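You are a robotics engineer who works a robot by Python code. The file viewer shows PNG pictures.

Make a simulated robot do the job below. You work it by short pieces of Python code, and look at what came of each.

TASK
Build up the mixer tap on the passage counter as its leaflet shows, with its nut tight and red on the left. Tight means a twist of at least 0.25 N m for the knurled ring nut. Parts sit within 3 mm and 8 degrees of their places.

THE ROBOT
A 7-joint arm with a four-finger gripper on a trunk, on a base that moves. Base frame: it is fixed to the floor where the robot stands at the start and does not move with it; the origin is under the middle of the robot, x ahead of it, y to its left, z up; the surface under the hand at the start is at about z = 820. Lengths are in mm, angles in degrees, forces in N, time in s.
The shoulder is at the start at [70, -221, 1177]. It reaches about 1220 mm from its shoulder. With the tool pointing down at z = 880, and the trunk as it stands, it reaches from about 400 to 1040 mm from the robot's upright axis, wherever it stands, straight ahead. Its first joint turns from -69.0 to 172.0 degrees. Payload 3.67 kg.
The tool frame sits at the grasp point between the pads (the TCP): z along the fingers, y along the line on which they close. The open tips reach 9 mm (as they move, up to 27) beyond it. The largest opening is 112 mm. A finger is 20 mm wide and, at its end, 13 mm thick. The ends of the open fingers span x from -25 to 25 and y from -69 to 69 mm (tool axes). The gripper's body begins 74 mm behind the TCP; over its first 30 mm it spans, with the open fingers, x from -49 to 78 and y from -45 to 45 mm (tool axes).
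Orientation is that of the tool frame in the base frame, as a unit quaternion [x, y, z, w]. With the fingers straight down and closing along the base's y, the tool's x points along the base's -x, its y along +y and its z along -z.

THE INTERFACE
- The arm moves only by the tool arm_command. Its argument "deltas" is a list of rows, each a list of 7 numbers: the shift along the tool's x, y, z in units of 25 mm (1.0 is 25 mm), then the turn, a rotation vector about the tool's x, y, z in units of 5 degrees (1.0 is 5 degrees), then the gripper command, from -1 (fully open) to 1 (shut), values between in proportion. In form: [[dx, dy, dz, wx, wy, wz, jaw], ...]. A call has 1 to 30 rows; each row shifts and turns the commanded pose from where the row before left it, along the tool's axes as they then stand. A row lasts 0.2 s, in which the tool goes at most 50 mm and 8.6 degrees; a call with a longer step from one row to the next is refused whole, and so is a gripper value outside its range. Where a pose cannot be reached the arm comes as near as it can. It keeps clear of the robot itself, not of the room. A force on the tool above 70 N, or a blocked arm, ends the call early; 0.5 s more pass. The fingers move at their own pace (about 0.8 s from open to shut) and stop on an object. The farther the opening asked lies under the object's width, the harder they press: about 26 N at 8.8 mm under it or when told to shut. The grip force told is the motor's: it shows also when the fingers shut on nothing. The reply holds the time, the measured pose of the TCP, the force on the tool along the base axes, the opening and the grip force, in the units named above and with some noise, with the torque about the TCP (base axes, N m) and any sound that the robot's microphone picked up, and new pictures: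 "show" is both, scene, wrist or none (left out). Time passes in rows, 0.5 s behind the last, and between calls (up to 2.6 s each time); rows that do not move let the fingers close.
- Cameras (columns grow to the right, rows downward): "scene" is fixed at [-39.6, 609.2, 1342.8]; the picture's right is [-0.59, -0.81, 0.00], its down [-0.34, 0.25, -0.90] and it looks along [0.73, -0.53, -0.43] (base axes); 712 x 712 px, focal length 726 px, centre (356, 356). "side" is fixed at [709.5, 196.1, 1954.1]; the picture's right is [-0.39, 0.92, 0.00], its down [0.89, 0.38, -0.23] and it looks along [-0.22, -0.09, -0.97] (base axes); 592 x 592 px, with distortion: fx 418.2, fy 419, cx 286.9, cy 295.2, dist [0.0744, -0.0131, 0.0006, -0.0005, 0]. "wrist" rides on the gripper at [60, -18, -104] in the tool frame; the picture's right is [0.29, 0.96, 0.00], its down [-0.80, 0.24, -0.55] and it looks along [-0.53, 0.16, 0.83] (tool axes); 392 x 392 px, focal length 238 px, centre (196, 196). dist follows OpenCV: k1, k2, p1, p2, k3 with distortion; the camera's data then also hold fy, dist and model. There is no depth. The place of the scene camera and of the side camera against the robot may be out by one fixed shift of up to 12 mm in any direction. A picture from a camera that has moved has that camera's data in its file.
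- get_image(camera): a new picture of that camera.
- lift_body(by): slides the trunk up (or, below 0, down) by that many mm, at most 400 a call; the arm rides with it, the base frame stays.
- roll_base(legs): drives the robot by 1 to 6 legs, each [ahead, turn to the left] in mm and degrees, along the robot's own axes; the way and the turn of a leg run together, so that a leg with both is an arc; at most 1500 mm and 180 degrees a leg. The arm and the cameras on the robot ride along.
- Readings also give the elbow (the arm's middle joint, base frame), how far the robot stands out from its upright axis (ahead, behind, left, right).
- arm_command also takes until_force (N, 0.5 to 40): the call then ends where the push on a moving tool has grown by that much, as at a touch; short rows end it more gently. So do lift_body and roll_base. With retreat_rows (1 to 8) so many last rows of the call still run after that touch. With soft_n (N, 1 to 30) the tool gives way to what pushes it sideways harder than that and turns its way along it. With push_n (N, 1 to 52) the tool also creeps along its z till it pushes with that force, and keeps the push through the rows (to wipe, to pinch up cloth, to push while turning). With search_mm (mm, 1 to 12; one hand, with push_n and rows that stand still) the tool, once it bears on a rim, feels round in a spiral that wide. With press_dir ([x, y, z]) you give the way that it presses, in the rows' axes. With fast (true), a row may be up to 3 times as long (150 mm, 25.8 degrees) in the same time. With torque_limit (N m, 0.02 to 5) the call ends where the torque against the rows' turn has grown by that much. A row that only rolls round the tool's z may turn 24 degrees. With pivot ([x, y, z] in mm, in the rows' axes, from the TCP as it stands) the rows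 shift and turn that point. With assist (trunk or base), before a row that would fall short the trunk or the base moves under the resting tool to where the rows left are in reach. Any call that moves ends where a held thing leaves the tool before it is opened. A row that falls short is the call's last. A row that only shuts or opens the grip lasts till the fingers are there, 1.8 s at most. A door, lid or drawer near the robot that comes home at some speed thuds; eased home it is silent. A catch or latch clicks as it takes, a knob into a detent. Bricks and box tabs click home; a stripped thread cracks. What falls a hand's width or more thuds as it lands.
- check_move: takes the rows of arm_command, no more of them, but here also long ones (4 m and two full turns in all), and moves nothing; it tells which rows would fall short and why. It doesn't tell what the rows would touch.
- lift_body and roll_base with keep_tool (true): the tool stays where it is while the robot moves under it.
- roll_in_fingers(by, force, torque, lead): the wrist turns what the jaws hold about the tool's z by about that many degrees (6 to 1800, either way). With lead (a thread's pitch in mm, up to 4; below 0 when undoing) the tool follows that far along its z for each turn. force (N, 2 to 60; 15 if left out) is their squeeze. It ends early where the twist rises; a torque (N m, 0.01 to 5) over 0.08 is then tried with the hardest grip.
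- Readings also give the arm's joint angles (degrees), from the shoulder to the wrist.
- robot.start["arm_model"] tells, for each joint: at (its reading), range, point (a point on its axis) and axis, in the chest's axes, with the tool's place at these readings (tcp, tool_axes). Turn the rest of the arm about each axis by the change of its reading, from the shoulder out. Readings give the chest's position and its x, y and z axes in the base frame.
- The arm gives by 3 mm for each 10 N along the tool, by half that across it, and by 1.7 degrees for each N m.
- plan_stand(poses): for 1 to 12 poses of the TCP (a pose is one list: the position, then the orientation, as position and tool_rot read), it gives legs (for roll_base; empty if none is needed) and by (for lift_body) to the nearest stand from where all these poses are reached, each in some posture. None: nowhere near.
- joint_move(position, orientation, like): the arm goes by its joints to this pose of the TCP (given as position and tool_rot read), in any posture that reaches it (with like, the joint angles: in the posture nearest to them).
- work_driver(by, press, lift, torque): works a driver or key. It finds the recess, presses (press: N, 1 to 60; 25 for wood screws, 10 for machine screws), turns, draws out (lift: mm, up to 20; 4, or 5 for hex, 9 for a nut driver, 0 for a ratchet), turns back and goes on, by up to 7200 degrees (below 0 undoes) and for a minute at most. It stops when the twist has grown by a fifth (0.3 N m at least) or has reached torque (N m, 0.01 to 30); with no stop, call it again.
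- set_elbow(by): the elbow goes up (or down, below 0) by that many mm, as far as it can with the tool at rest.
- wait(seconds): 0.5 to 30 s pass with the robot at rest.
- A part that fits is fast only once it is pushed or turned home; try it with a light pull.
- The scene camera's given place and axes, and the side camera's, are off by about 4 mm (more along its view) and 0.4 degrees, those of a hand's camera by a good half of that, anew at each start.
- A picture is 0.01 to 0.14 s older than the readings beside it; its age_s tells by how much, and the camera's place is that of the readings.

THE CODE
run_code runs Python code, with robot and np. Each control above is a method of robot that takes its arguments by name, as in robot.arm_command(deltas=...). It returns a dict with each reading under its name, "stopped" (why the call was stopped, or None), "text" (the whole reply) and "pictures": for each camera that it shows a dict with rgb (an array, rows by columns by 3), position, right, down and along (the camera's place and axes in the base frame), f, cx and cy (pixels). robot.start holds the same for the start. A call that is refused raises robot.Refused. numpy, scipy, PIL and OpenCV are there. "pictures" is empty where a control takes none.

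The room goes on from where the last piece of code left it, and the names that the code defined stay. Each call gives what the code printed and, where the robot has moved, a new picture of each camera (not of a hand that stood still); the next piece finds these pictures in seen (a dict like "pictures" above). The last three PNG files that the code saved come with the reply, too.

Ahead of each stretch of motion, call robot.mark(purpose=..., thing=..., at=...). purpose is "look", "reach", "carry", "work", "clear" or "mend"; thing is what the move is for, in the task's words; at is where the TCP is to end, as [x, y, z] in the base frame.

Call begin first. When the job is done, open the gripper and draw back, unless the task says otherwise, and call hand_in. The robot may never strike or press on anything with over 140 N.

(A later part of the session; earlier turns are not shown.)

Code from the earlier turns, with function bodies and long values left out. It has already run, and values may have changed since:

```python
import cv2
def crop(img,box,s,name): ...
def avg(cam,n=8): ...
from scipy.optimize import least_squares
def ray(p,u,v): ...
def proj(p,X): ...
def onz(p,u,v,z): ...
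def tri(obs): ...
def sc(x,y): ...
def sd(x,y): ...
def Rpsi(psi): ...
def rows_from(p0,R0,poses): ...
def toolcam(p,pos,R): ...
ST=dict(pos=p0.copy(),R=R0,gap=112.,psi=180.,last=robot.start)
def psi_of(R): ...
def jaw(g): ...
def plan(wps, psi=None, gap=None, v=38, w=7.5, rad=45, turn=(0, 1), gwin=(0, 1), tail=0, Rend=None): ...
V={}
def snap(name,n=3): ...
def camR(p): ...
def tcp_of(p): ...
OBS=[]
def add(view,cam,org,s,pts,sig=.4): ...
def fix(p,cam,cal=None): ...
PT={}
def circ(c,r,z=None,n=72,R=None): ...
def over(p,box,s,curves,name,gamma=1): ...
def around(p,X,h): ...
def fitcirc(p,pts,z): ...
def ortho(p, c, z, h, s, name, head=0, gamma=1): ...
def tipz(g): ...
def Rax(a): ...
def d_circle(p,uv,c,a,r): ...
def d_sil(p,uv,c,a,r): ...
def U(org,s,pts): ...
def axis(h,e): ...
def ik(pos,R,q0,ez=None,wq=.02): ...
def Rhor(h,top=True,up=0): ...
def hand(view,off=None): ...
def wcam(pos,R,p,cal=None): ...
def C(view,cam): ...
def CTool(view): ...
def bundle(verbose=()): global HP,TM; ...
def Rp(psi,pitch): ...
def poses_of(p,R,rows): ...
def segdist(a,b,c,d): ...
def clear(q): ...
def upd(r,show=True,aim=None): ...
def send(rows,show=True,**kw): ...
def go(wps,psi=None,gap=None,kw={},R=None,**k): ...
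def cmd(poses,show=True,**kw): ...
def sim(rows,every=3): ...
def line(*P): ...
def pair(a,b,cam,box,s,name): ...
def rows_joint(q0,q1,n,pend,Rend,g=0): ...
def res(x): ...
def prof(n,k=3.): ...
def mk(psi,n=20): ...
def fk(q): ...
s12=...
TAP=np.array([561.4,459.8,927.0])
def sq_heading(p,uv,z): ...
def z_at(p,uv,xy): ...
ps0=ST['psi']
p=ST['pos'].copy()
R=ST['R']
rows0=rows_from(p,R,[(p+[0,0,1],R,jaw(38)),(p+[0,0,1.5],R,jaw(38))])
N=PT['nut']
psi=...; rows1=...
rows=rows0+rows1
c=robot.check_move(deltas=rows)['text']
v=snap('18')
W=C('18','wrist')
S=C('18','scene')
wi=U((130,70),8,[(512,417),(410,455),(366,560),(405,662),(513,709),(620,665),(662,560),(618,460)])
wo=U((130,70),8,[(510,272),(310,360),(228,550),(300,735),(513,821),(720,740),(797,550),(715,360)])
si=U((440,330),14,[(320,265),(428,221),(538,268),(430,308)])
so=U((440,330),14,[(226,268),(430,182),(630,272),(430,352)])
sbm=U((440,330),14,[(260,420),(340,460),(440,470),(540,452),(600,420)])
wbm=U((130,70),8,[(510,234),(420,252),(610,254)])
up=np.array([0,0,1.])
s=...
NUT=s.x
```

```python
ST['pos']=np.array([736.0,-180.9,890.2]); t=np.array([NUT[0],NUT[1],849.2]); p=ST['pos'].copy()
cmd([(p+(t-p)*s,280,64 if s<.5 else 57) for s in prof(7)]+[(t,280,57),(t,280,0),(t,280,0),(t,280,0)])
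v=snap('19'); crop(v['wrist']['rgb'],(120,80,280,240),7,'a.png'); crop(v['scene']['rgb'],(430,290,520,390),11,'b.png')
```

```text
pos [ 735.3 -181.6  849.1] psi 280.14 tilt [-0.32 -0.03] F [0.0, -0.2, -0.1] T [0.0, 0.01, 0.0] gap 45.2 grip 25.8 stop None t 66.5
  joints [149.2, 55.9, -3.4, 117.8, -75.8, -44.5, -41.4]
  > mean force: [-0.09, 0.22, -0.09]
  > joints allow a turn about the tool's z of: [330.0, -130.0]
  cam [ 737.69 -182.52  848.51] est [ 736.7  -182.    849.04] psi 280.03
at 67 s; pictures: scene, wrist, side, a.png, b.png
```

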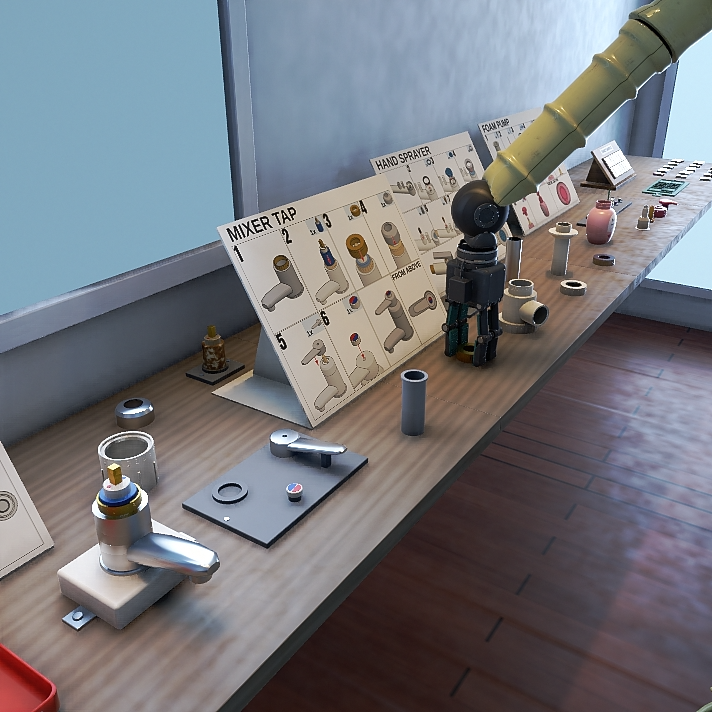

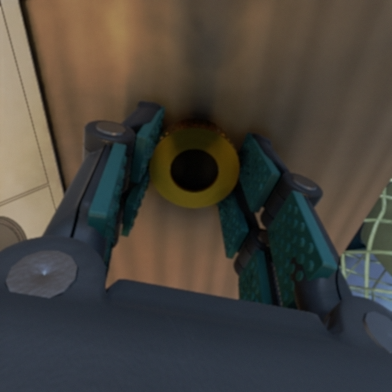

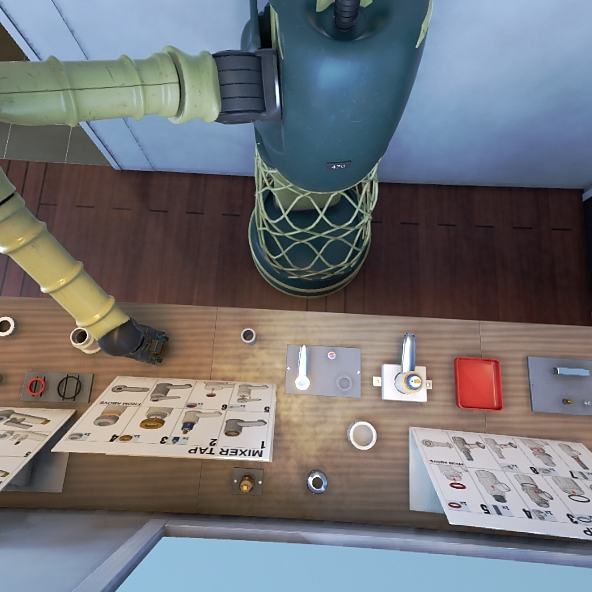

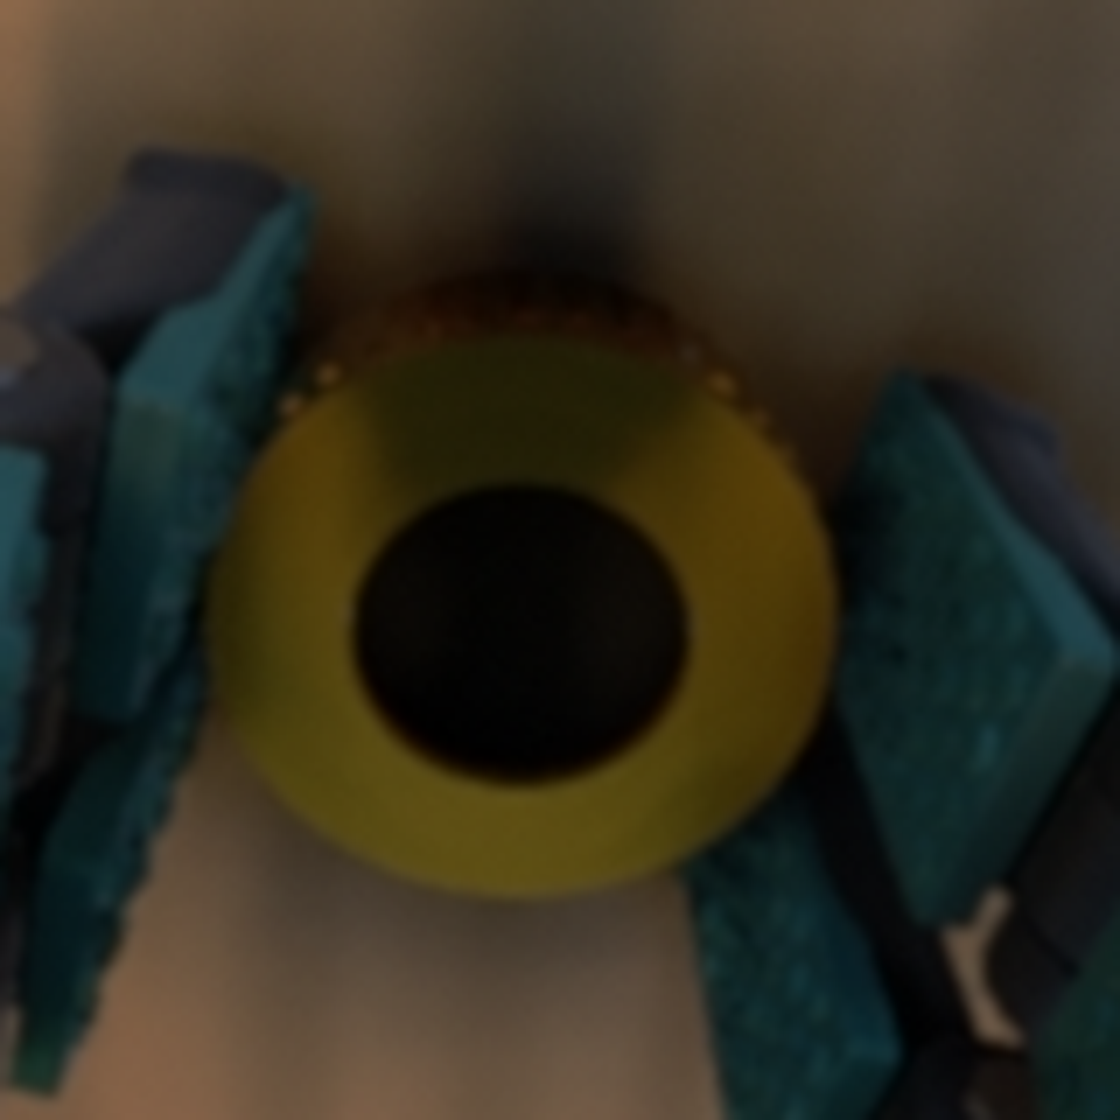

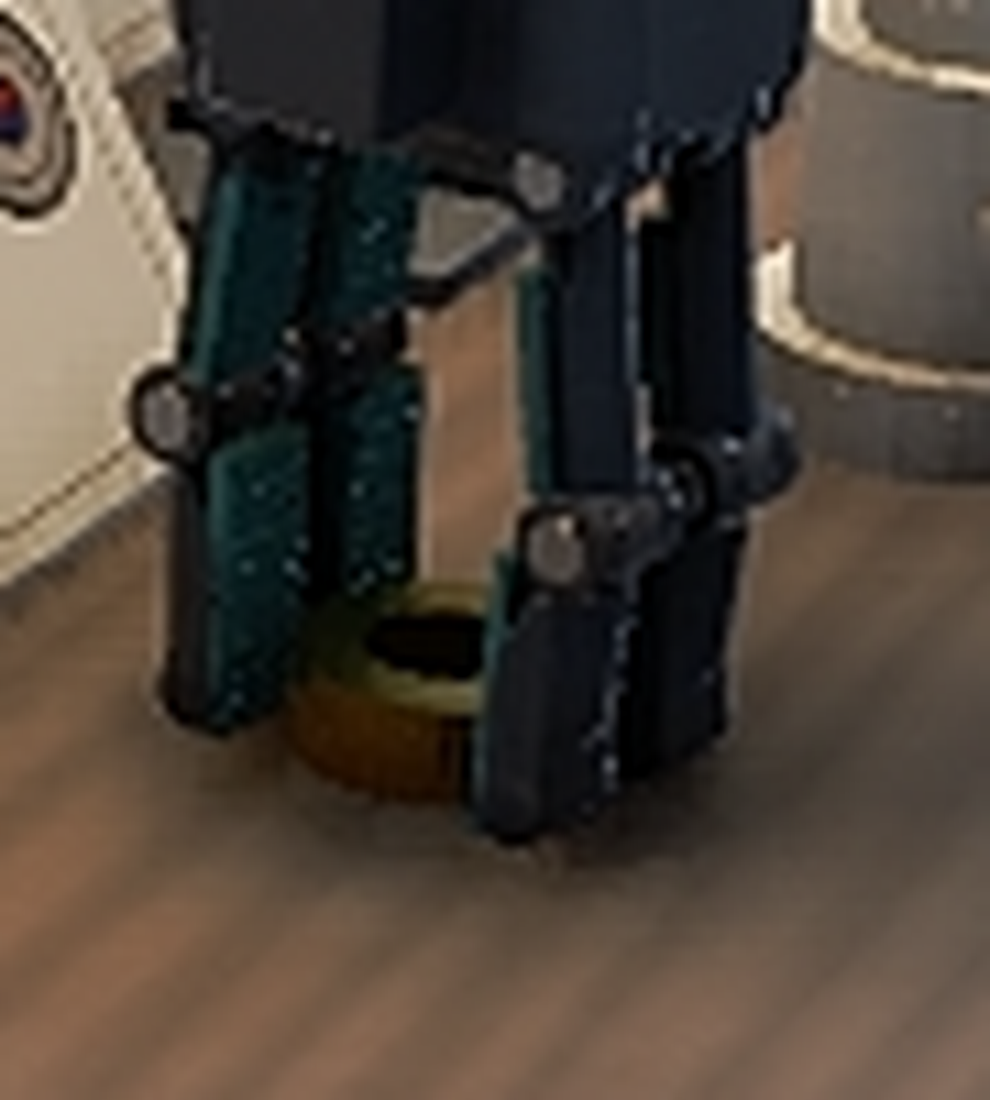

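```python
robot.mark(purpose='carry',thing='knurled ring nut onto the tap body',at=[561.4,459.8,952])
args=dict(wps=[[NUT[0],NUT[1],965],[640,150,1000],[TAP[0],TAP[1],1018],[TAP[0],TAP[1],992]],psi=346,v=34,turn=(.08,.95),rad=60)
rows,_,_=plan(**args); sim(rows,4); c=robot.check_move(deltas=rows)['text']; print(c); assert c.startswith('every')
go(**args)
v=snap('20'); crop(v['wrist']['rgb'],(120,70,280,230),7,'a.png'); crop(v['scene']['rgb'],(60,420,170,530),10,'b.png')
```

```text
[ 736. -178.  933.] [160.  55.  -5. 119. -70. -52. -47.] 0.0 [ 489. -476. 1442.] leaflet 129 pipe 252
[702. -63. 978.] [154.  48.   9. 123. -66. -53. -49.] 0.0 [ 515. -407. 1479.] leaflet 136 pipe 154
[664.  67. 991.] [145.  37.  23. 122. -62. -51. -51.] 0.0 [ 551. -301. 1502.] leaflet 136 pipe 100
[ 628.  197. 1003.] [137.  27.  35. 117. -57. -52. -56.] 0.0 [ 571. -189. 1506.] leaflet 146 pipe 182
[ 595.  328. 1010.] [131.  16.  45. 107. -54. -55. -63.] 0.0 [ 576.  -78. 1490.] leaflet 233 pipe 304
[ 563.  454. 1012.] [125.   6.  52.  94. -52. -60. -72.] 0.0 [ 565.   27. 1456.] leaflet 345 pipe 428
[561. 460. 992.] [124.   5.  51.  94. -53. -58. -71.] 0.0 [ 567.   38. 1446.] leaflet 348 pipe 429
every row is in reach
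26 rows; aim [561.4 459.8 992. ] 346
pos [561.  459.6 989.7] psi 346.10 tilt [-0.14 -0.21] F [-0.5, -0.5, -0.7] T [0.0, 0.02, 0.03] gap 45.2 grip 26.0 stop None t 72.9
  joints [123.2, 4.7, 51.4, 93.8, -52.9, -58.8, -71.3]
  > joints allow a turn about the tool's z of: [150.0, -110.0]
  cam [560.08 460.19 990.98] est [561.06 459.84 991.34] psi 346.02
at 73 s; pictures: scene, wrist, side, a.png, b.png
```

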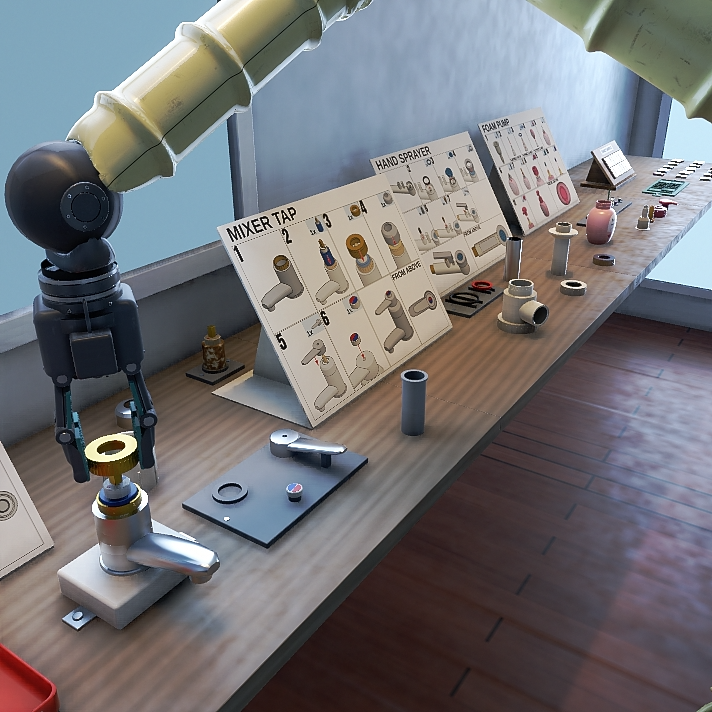

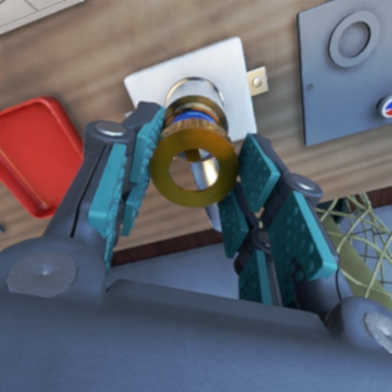

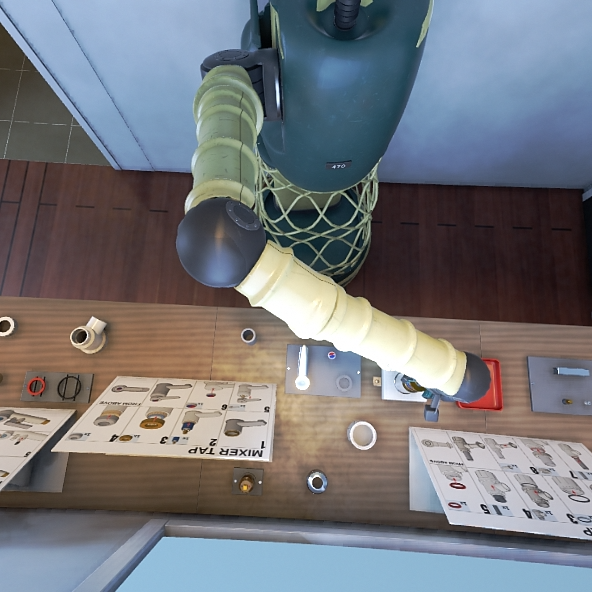

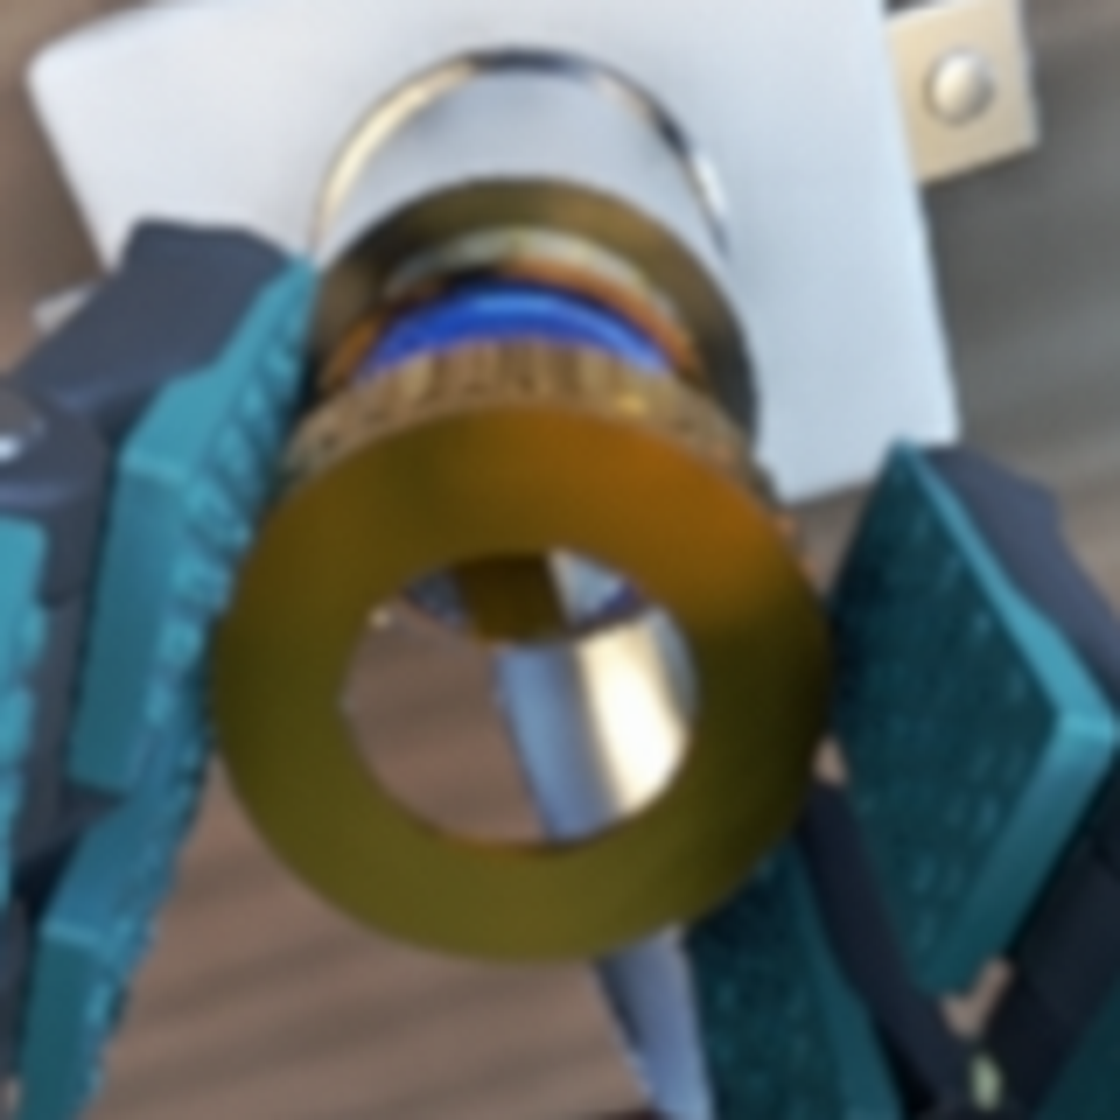

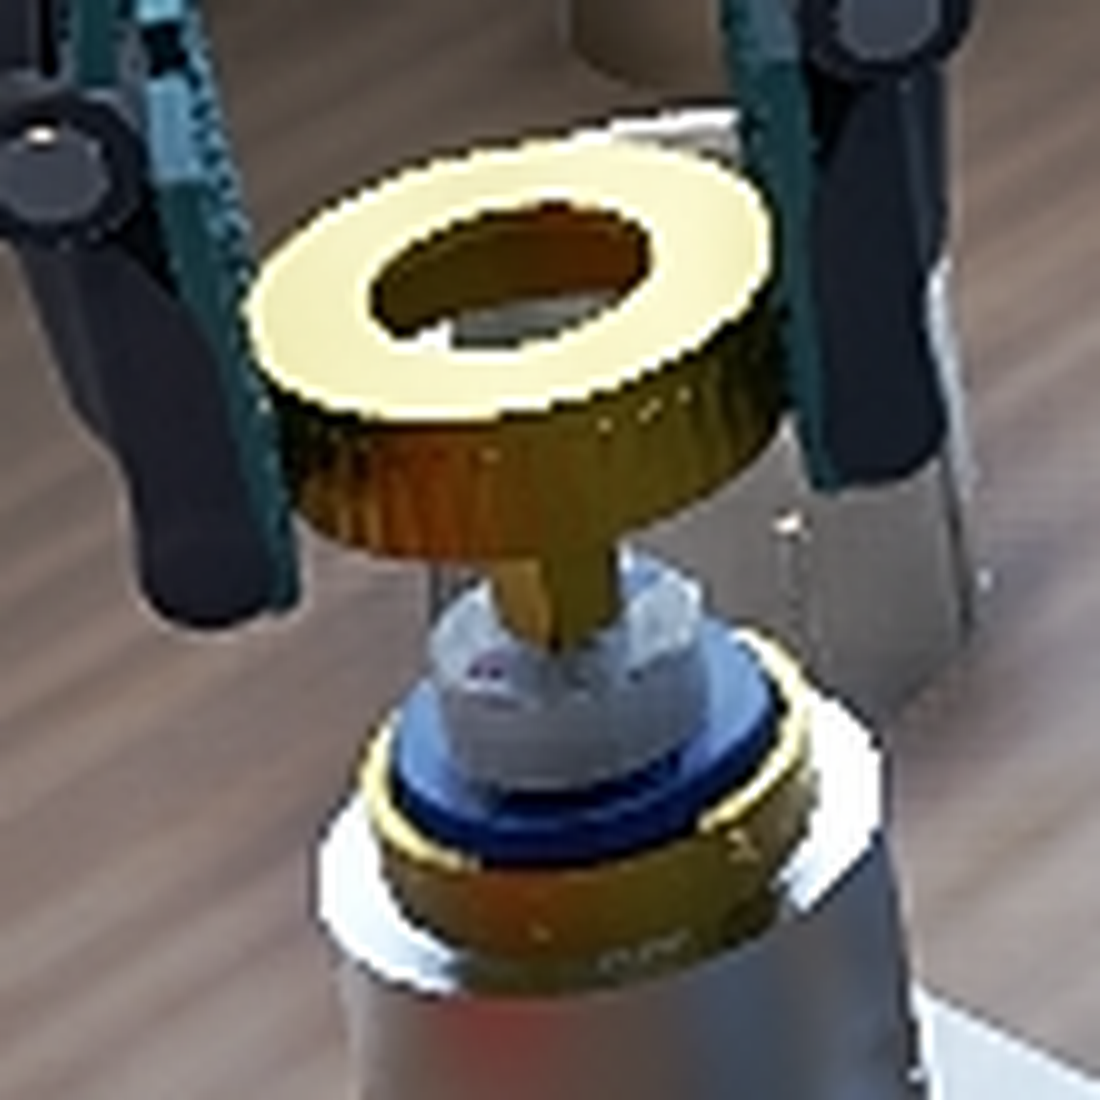

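```python
add('20','wrist',(120,70),7,dict(bolt1=(960,87)),.4)
add('20','wrist',(0,0),1,dict(c1=(297.5,13.5),c2=(304.5,146.5),scr=(310,87)),.7)
add('20','scene',(60,420),10,{('kn',-1,-1):(55,172),('tip',-2,-1):(299,606),('tip',-2,1):(815,492)},.5)
bundle(('bolt1','body'))
def fitc(p,uv,z,r=None,x0=None):
    x0=np.mean([onz(p,*u,z)[:2] for u in uv],0) if x0 is None else x0[:2]
    if r is None: s=least_squares(lambda x:[d_circle(p,u,np.r_[x[:2],z],up,x[2]) for u in uv],[*x0,15])
    else: s=least_squares(lambda x:[d_circle(p,u,np.r_[x[:2],z],up,r) for u in uv],x0)
    return s.x
W=C('20','wrist');S=C('20','scene'); hp,hR=hand('20'); print('hand',hp,ST['pos'])
wo=U((120,70),7,[(520,405),(300,478),(212,660),(290,870),(520,966),(740,880),(835,670),(745,480)]); wi=U((120,70),7,[(520,551),(400,590),(346,700),(400,812),(522,856),(640,815),(698,700),(640,592)])
so=U((60,420),10,[(245,310),(300,228),(430,167),(600,141),(720,160),(773,240),(720,325),(600,390),(430,420),(300,392)]); si=U((60,420),10,[(368,295),(430,232),(560,202),(653,250),(590,322),(470,352)])
s=least_squares(lambda x:[*[d_circle(W,u,x[:3],up,x[3]) for u in wi],*[d_circle(W,u,x[:3],up,x[4]) for u in wo],*[d_circle(S,u,x[:3],up,x[5]) for u in si],*[d_circle(S,u,x[:3],up,x[6]) for u in so]],[561,460,980,13,24,13,24]); print('nut',s.x,'in tool',hR.inv().apply(s.x[:3]-hp)); nt=s.x[:3]
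w20=U((120,70),7,[(330,250),(400,202),(530,175),(630,200),(710,262),(752,350),(760,420)])
s=least_squares(lambda x:[*[d_circle(S,u,x[:3],up,x[3]) for u in s12],*[d_circle(W,u,x[:3],up,x[4]) for u in w20],(x[4]-25.5)*3],[561,460,916,26,26]); print('shoulder',s.x); sh=s.x
print('scene only',fitc(S,so,nt[2]),fitc(S,s12,917.4),'wrist only',fitc(W,wo,nt[2]),fitc(W,w20,917.4,25.5,TAP))
```

```text
rms 0.73 {'scene': array([ 0.29, -4.83, -1.3 , -0.31, -0.51,  0.14]), 'side': array([-8.64, -7.32, -7.16, -0.51,  0.19,  0.06]), 'wrist': array([0.85, 1.11, 4.8 , 0.03, 0.02, 0.17])}
hand [  5.38  24.56   0.6   45.16  25.61  13.39  48.89  25.96  28.46 -79.89  24.55  55.11]
{'0': array([ 0.32, -0.05, -0.6 ]), '1': array([0.27, 0.4 , 0.29]), '11': array([ 1.06, -0.07, -0.58]), '12': array([0.22, 0.41, 0.34]), '18': array([-0.27,  0.05,  0.48]), '2': array([-0.19, -0.96,  0.58]), '20': array([ 0.55, -0.97, -0.86]), '3': array([-0.75, -0.9 , -0.31]), '5': array([-1.07,  0.95,  0.42]), '6': array([-0.35,  0.41, -0.07]), '9': array([0.17, 0.64, 0.09])}
body [561.57 460.16 926.6 ] [1.12 0.56 0.99]
bolt1 [584.78 396.65 825.91] [0.51 0.56 1.28]
big [(('0', 'wrist', ('top', 1, 1)), array([-2.7,  1.3])), (('1', 'wrist', ('top', 1, 1)), array([-3.3, -0.9])), (('1', 'wrist', ('top', -2, 1)), array([-3.2,  0.1])), (('1', 'wrist', ('kn', 1, 1)), array([ 0.7, -4.3])), (('2', 'wrist', ('top', -2, 1)), array([-3. ,  0.4])), (('20', 'wrist', 'c2'), array([ 2.8, -0.1]))]
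hand [560.63 459.22 990.12] [561.06 459.84 991.34]
nut [561.62 459.04 980.07  12.95  23.33  12.72  23.73] in tool [ 1.02 -0.1  10.05]
shoulder [561.96 459.65 917.3   26.39  25.6 ]
scene only [561.69 459.2   23.73] [561.74 459.91  26.35] wrist only [561.65 458.96  23.33] [562.07 459.45]
at 73 s; pictures: none, as the robot has not moved
```

```python
def shift(a,b,box):
    f=lambda p:cv2.cvtColor(p['rgb'],cv2.COLOR_RGB2GRAY)[box[1]:box[3],box[0]:box[2]].astype(np.float32)
    _,M=cv2.findTransformECC(f(a),f(b),np.eye(2,3,dtype=np.float32),cv2.MOTION_TRANSLATION,(3,100,1e-5),None,3); return M[:,2]
v=snap('20b'); print('settled px',shift(V['20']['scene'],v['scene'],(85,432,140,470)),shift(V['20']['wrist'],v['wrist'],(165,40,275,105)))
p=ST['pos'].copy(); z0=p[2]; d=np.array([.3,.6,0])
cmd([(p+d*min(1,h/10)-[0,0,h],346,0) for h in [2,6,11,16,21,26,30,33,35,36.5,38,39.5,41,42.5,44,45.5]],until_force=4); print('down',z0-ST['pos'][2])
v=snap('21'); crop(v['wrist']['rgb'],(120,70,280,230),7,'a.png'); crop(v['scene']['rgb'],(60,430,170,540),10,'b.png')
```

```text
settled px [-0. -0.] [-0.  0.]
pos [561.7 460.3 953. ] psi 346.11 tilt [0.03 0.23] F [0.2, 0.2, -1.0] T [-0.03, 0.01, 0.0] gap 45.2 grip 25.6 stop stopped in row 13: the force on the tool changed by as much as was asked; the commanded pose now lies on the row's line, as far along as the tool got t 76.0
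  joints [121.0, 3.9, 50.1, 94.0, -55.2, -56.0, -69.9]
  > joints allow a turn about the tool's z of: [150.0, -110.0]
  > stopped in row 13: the force on the tool changed by as much as was asked; the commanded pose now lies on the row's line, as far along as the tool got
  cam [560.33 461.55 953.63] est [561.01 460.93 953.32] psi 346.04
down 38.02027354941606
at 76 s; pictures: scene, wrist, side, a.png, b.png
```

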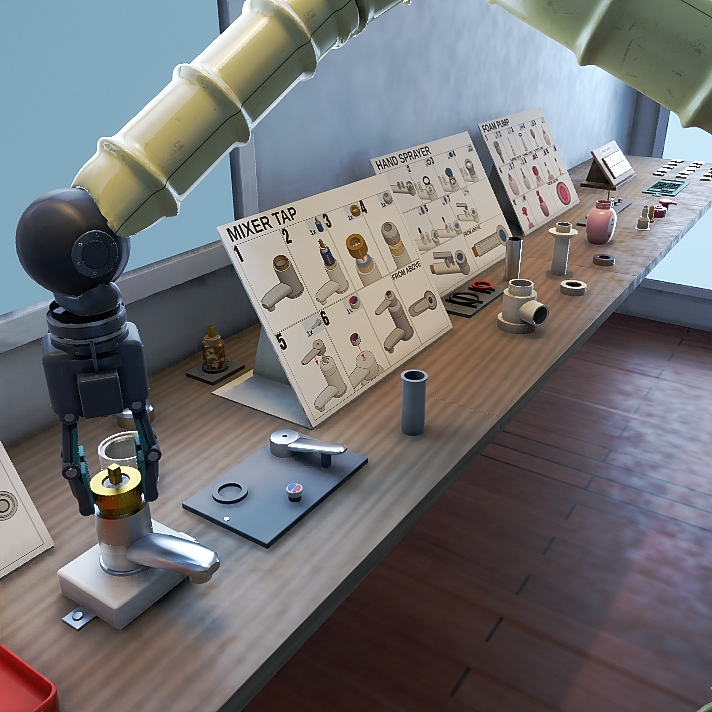

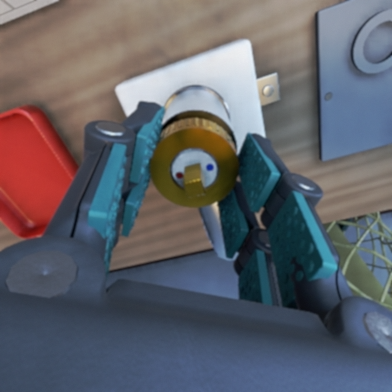

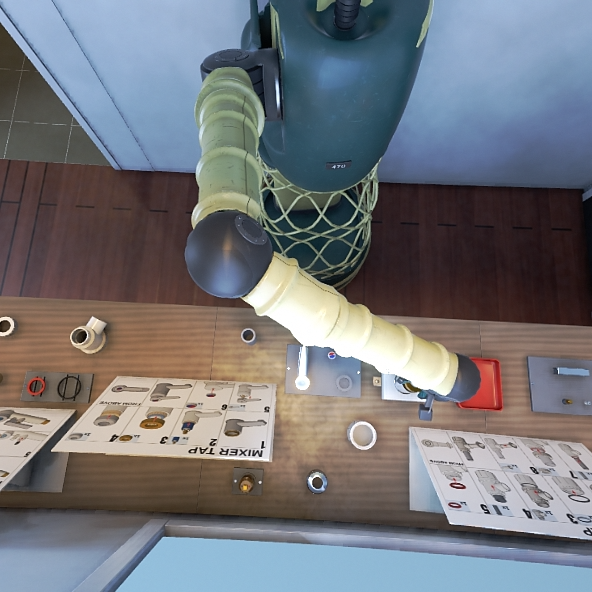

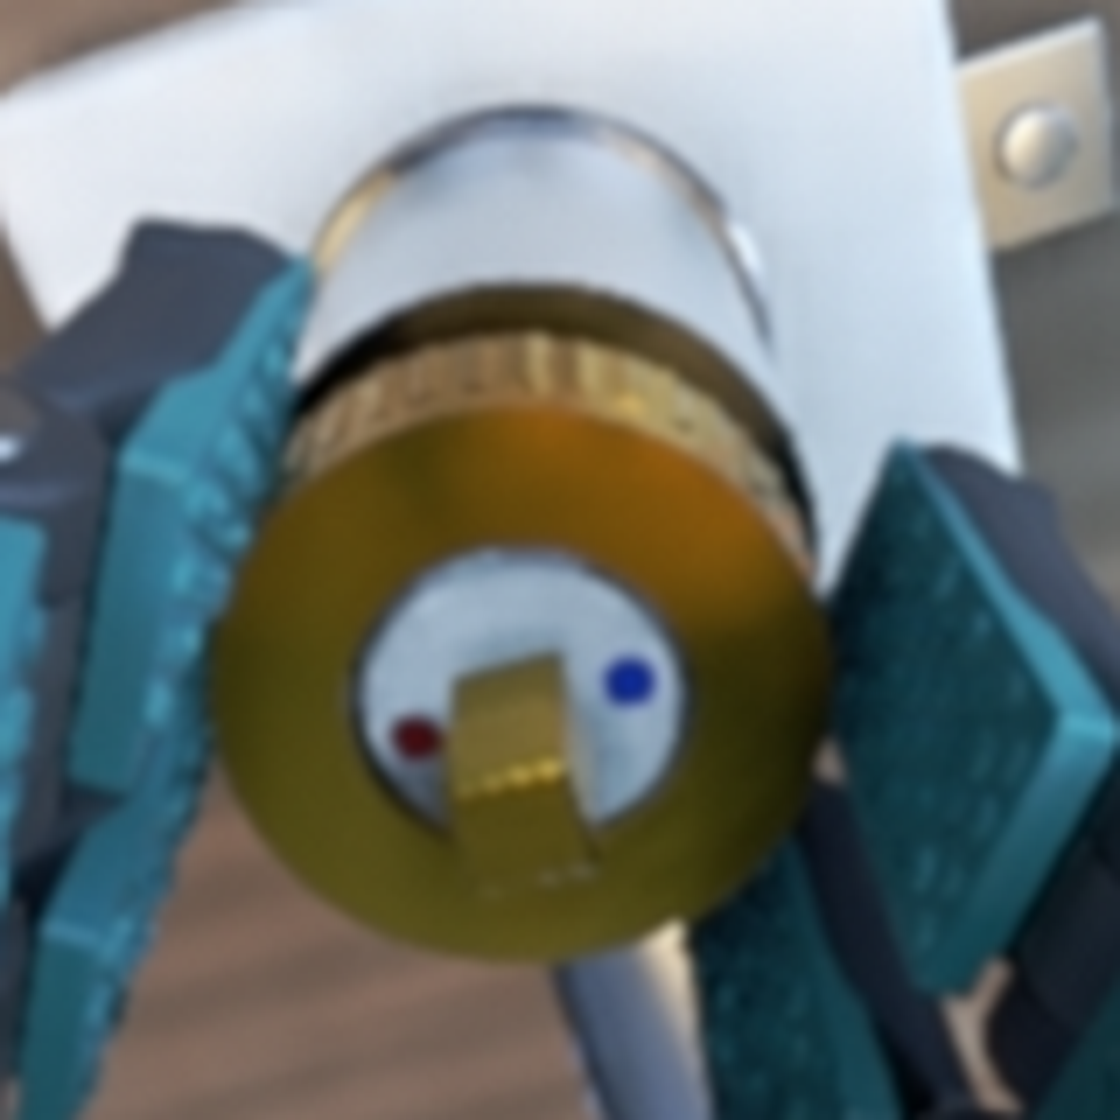

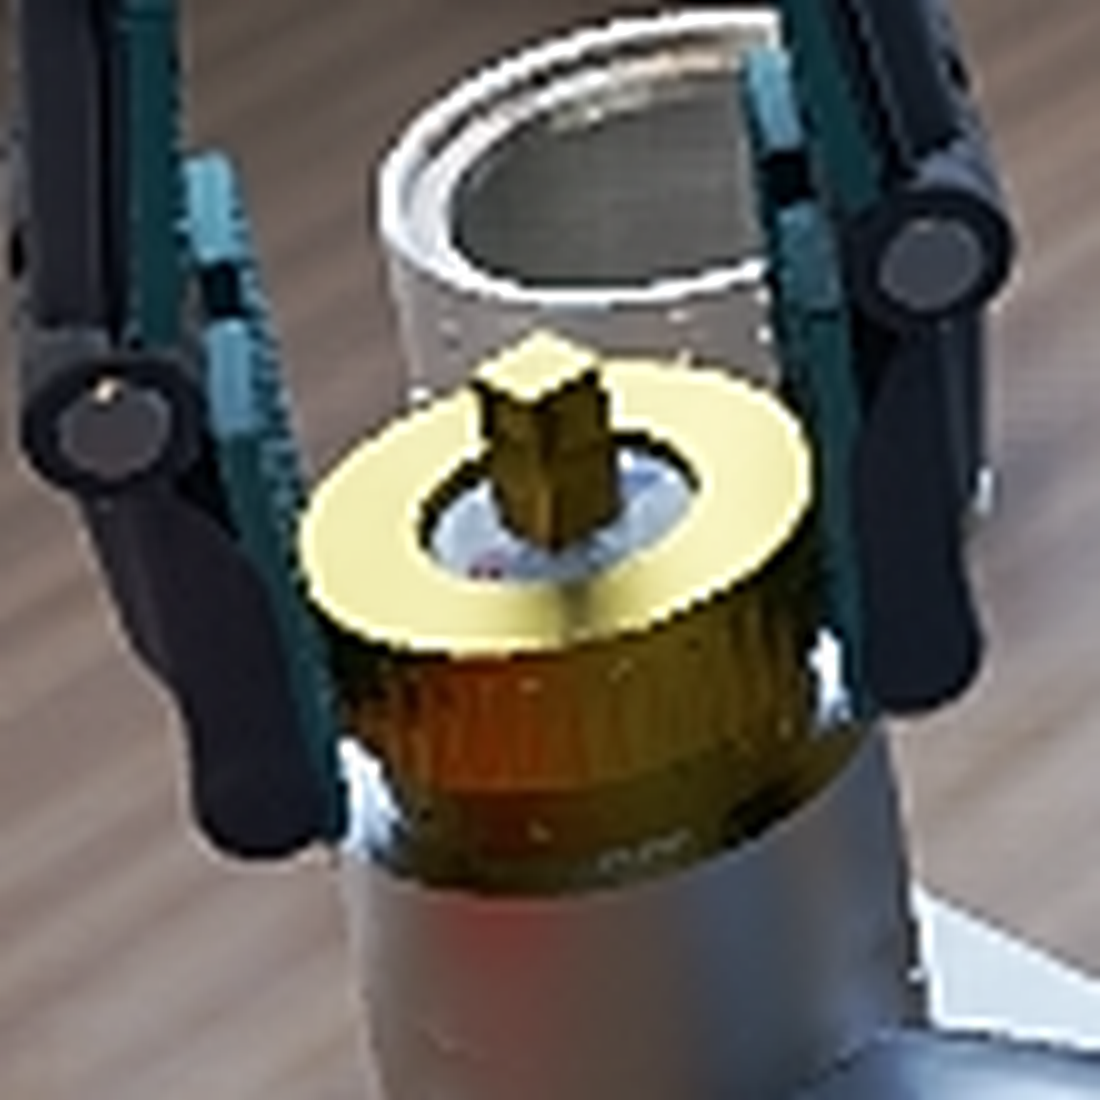

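```python
robot.mark(purpose='work',thing='knurled ring nut, screwed tight',at=[561.4,460,945])
z0=ST['pos'][2]; a=np.diff(np.r_[0,130*prof(11)]); ST['psi']-=130
send([[0]*6+[1]]*2+[[0,0,0,0,0,x/5,1] for x in a],push_n=5,torque_limit=.25); print('down',z0-ST['pos'][2])
v=snap('22'); crop(v['wrist']['rgb'],(120,70,280,230),7,'a.png'); crop(v['scene']['rgb'],(60,430,170,540),10,'b.png')
```

```text
pos [563.5 460.4 949.2] psi 215.89 tilt [0.07 0.14] F [3.0, 0.3, 2.0] T [-0.05, 0.07, 0.05] gap 45.2 grip 25.4 stop None t 79.1
  joints [135.1, -14.3, 27.2, 93.9, -14.5, -41.0, 32.6]
  > joints allow a turn about the tool's z of: [10.0, -240.0]
  cam [562.05 459.52 948.81] est [562.78 459.96 949.01] psi 215.84
down 4.308764169792539
at 79 s; pictures: scene, wrist, side, a.png, b.png
```

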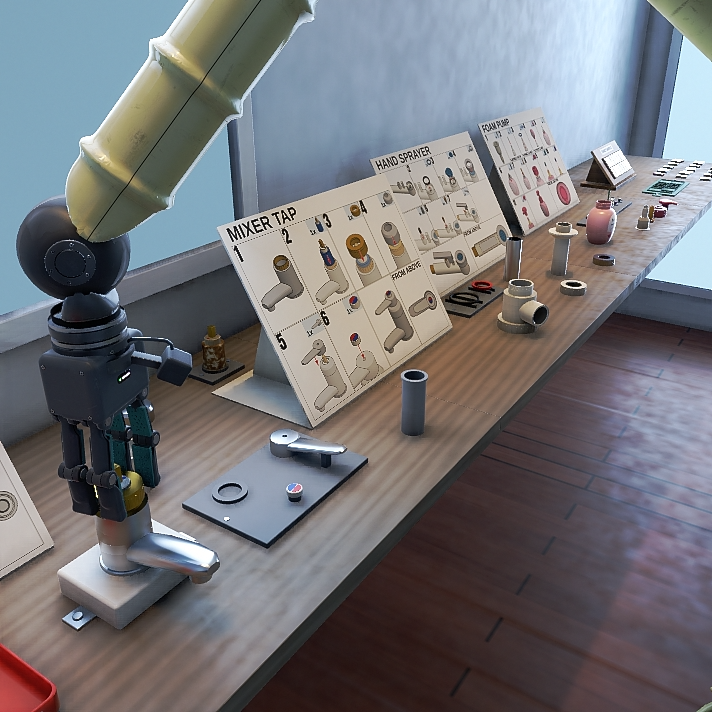

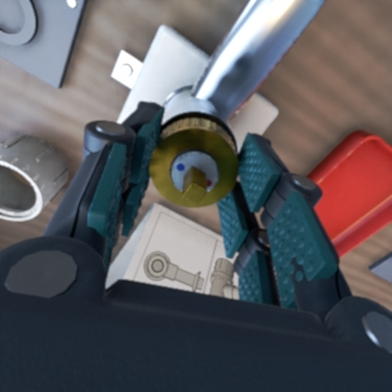

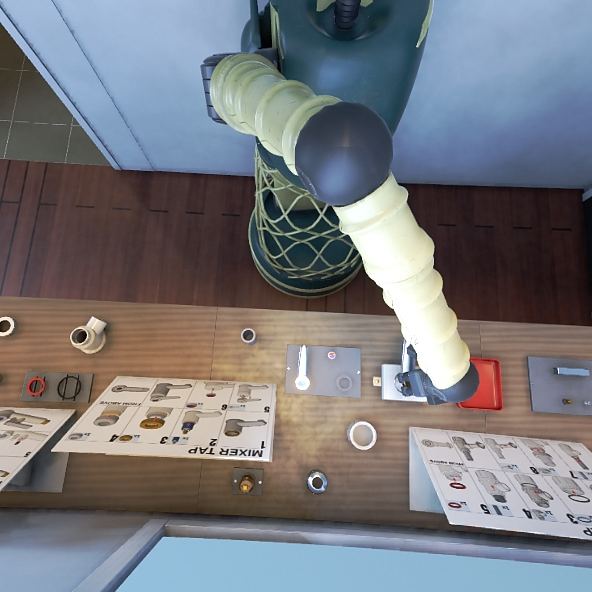

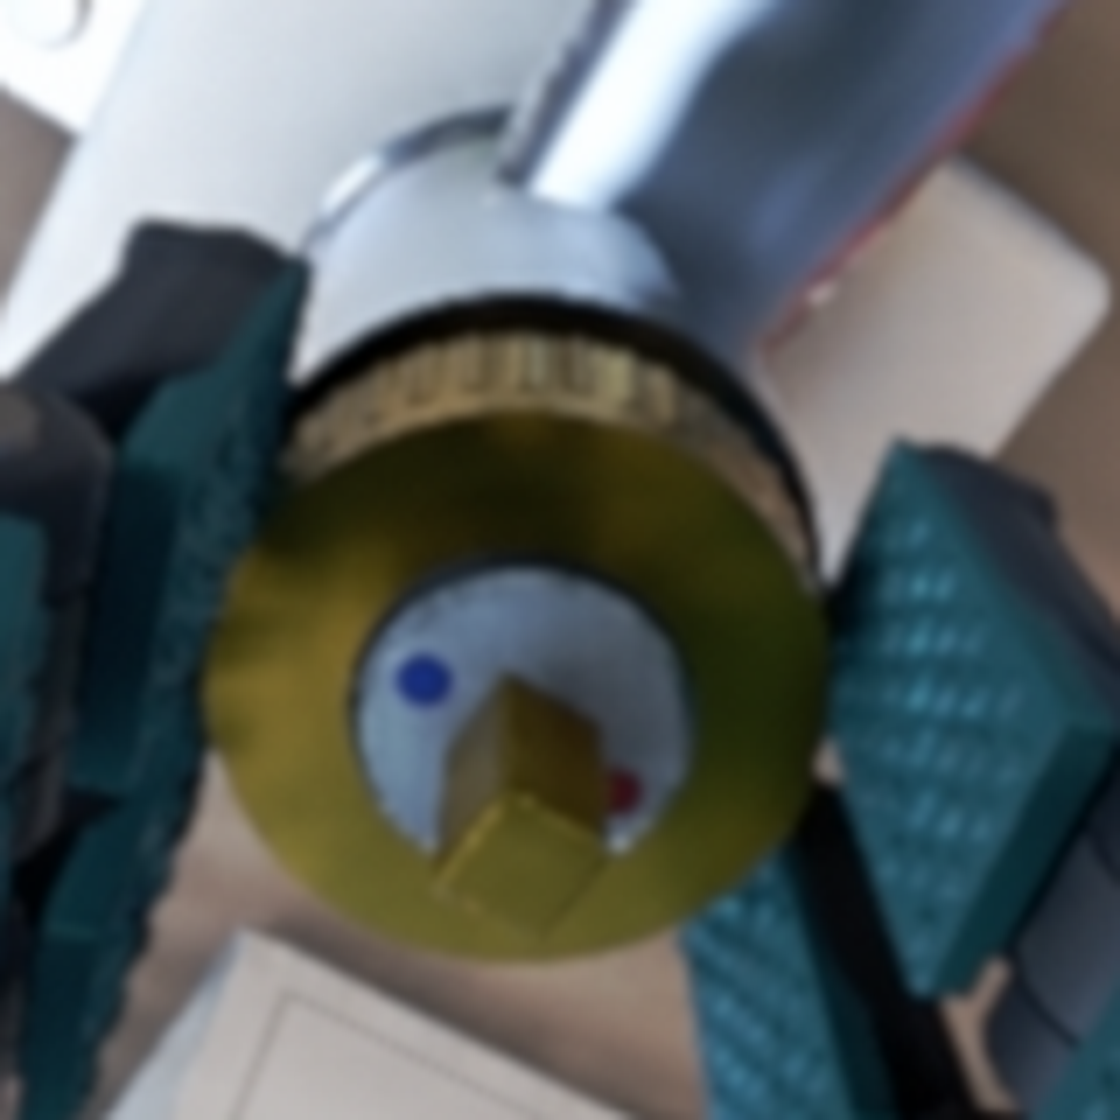

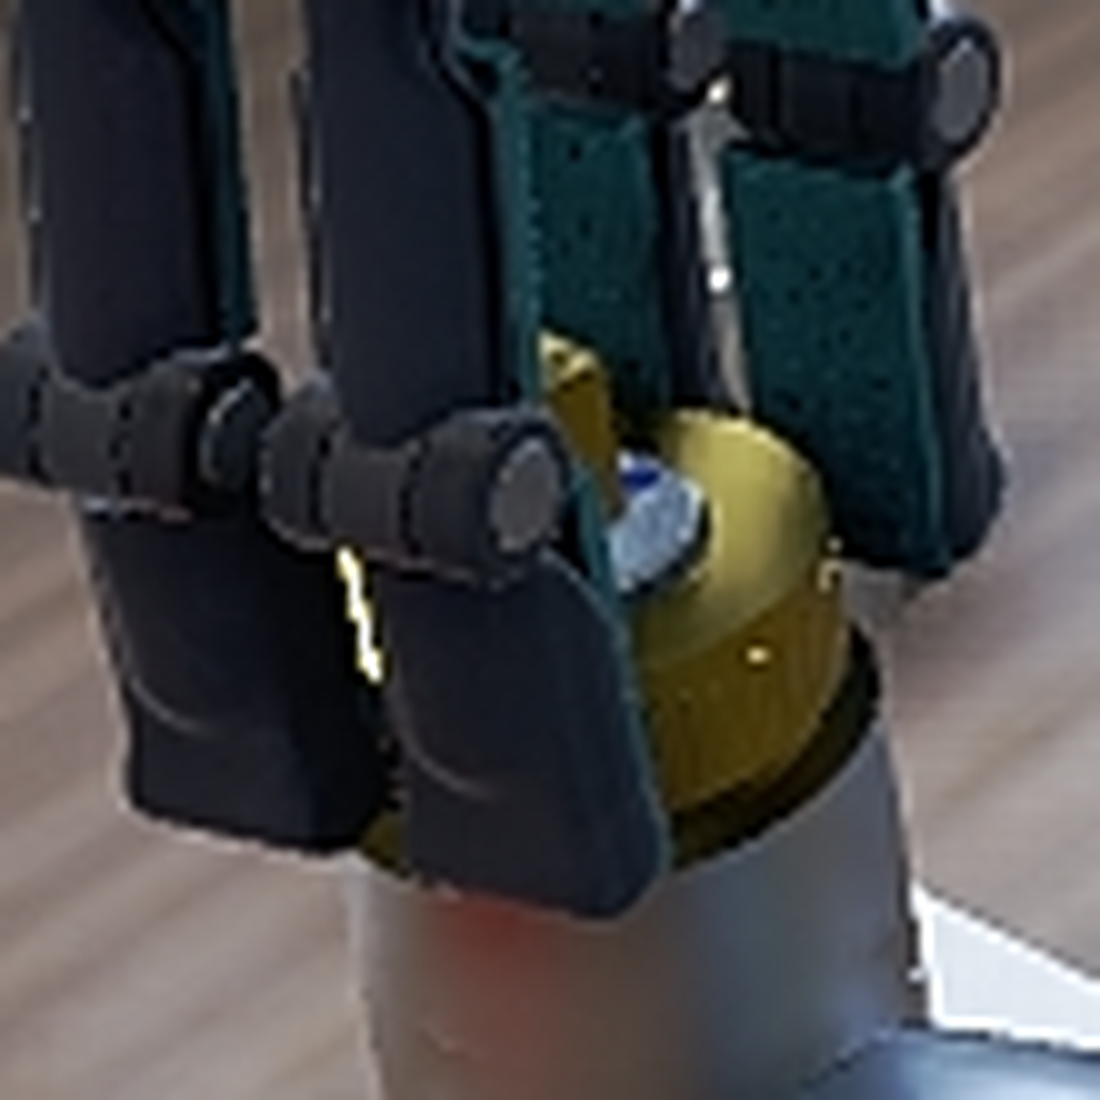

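```python
d=ST['R'].inv().apply([.5,-.4,.6])/25; a=np.diff(np.r_[0,125*prof(8,2)]); ST['psi']+=125
send([[*map(float,d),0,0,0,jaw(54)],[0]*6+[jaw(54)]]+[[0,0,0,0,0,-x/5,jaw(54)] for x in a])
v=snap('23'); z0=ST['pos'][2]
r=robot.roll_in_fingers(by=720,force=20,torque=.4,lead=1.5); upd(r); ST['gap']=r['finger_gap']; print('down',z0-ST['pos'][2])
v=snap('24'); pair('23','24','scene',(75,450,165,535),8,'a.png'); pair('23','24','wrist',(140,100,255,220),6,'b.png')
```

```text
pos [562.4 459.6 946.9] psi 341.36 tilt [0. 0.] F [0.7, -0.5, 0.7] T [-0.03, 0.03, -0.02] gap 54.0 grip 0.0 stop None t 81.8
  joints [122.2, 2.4, 47.4, 93.9, -52.4, -53.7, -66.9]
  > joints allow a turn about the tool's z of: [140.0, -110.0]
  cam [561.67 460.66 946.07] est [562.78 459.79 948.36] psi 341.01
pos [561.7 460.6 945.1] psi 340.42 tilt [-0.36 -0.05] F [-0.1, -0.5, -0.2] T [-0.03, -0.03, 0.01] gap 67.2 grip 0.0 stop None t 117.2
  joints [124.0, 0.0, 43.9, 93.7, -47.4, -50.8, -69.1]
  > mean force: [0.42, -0.4, 0.06]
  > fingers rolled: 720.0
  > strokes: 6
  cam [561.96 461.2  943.97] est [561.83 460.9  944.54] psi 340.36
down 3.8226727370013123
at 117 s; pictures: scene, wrist, side, a.png, b.png
```

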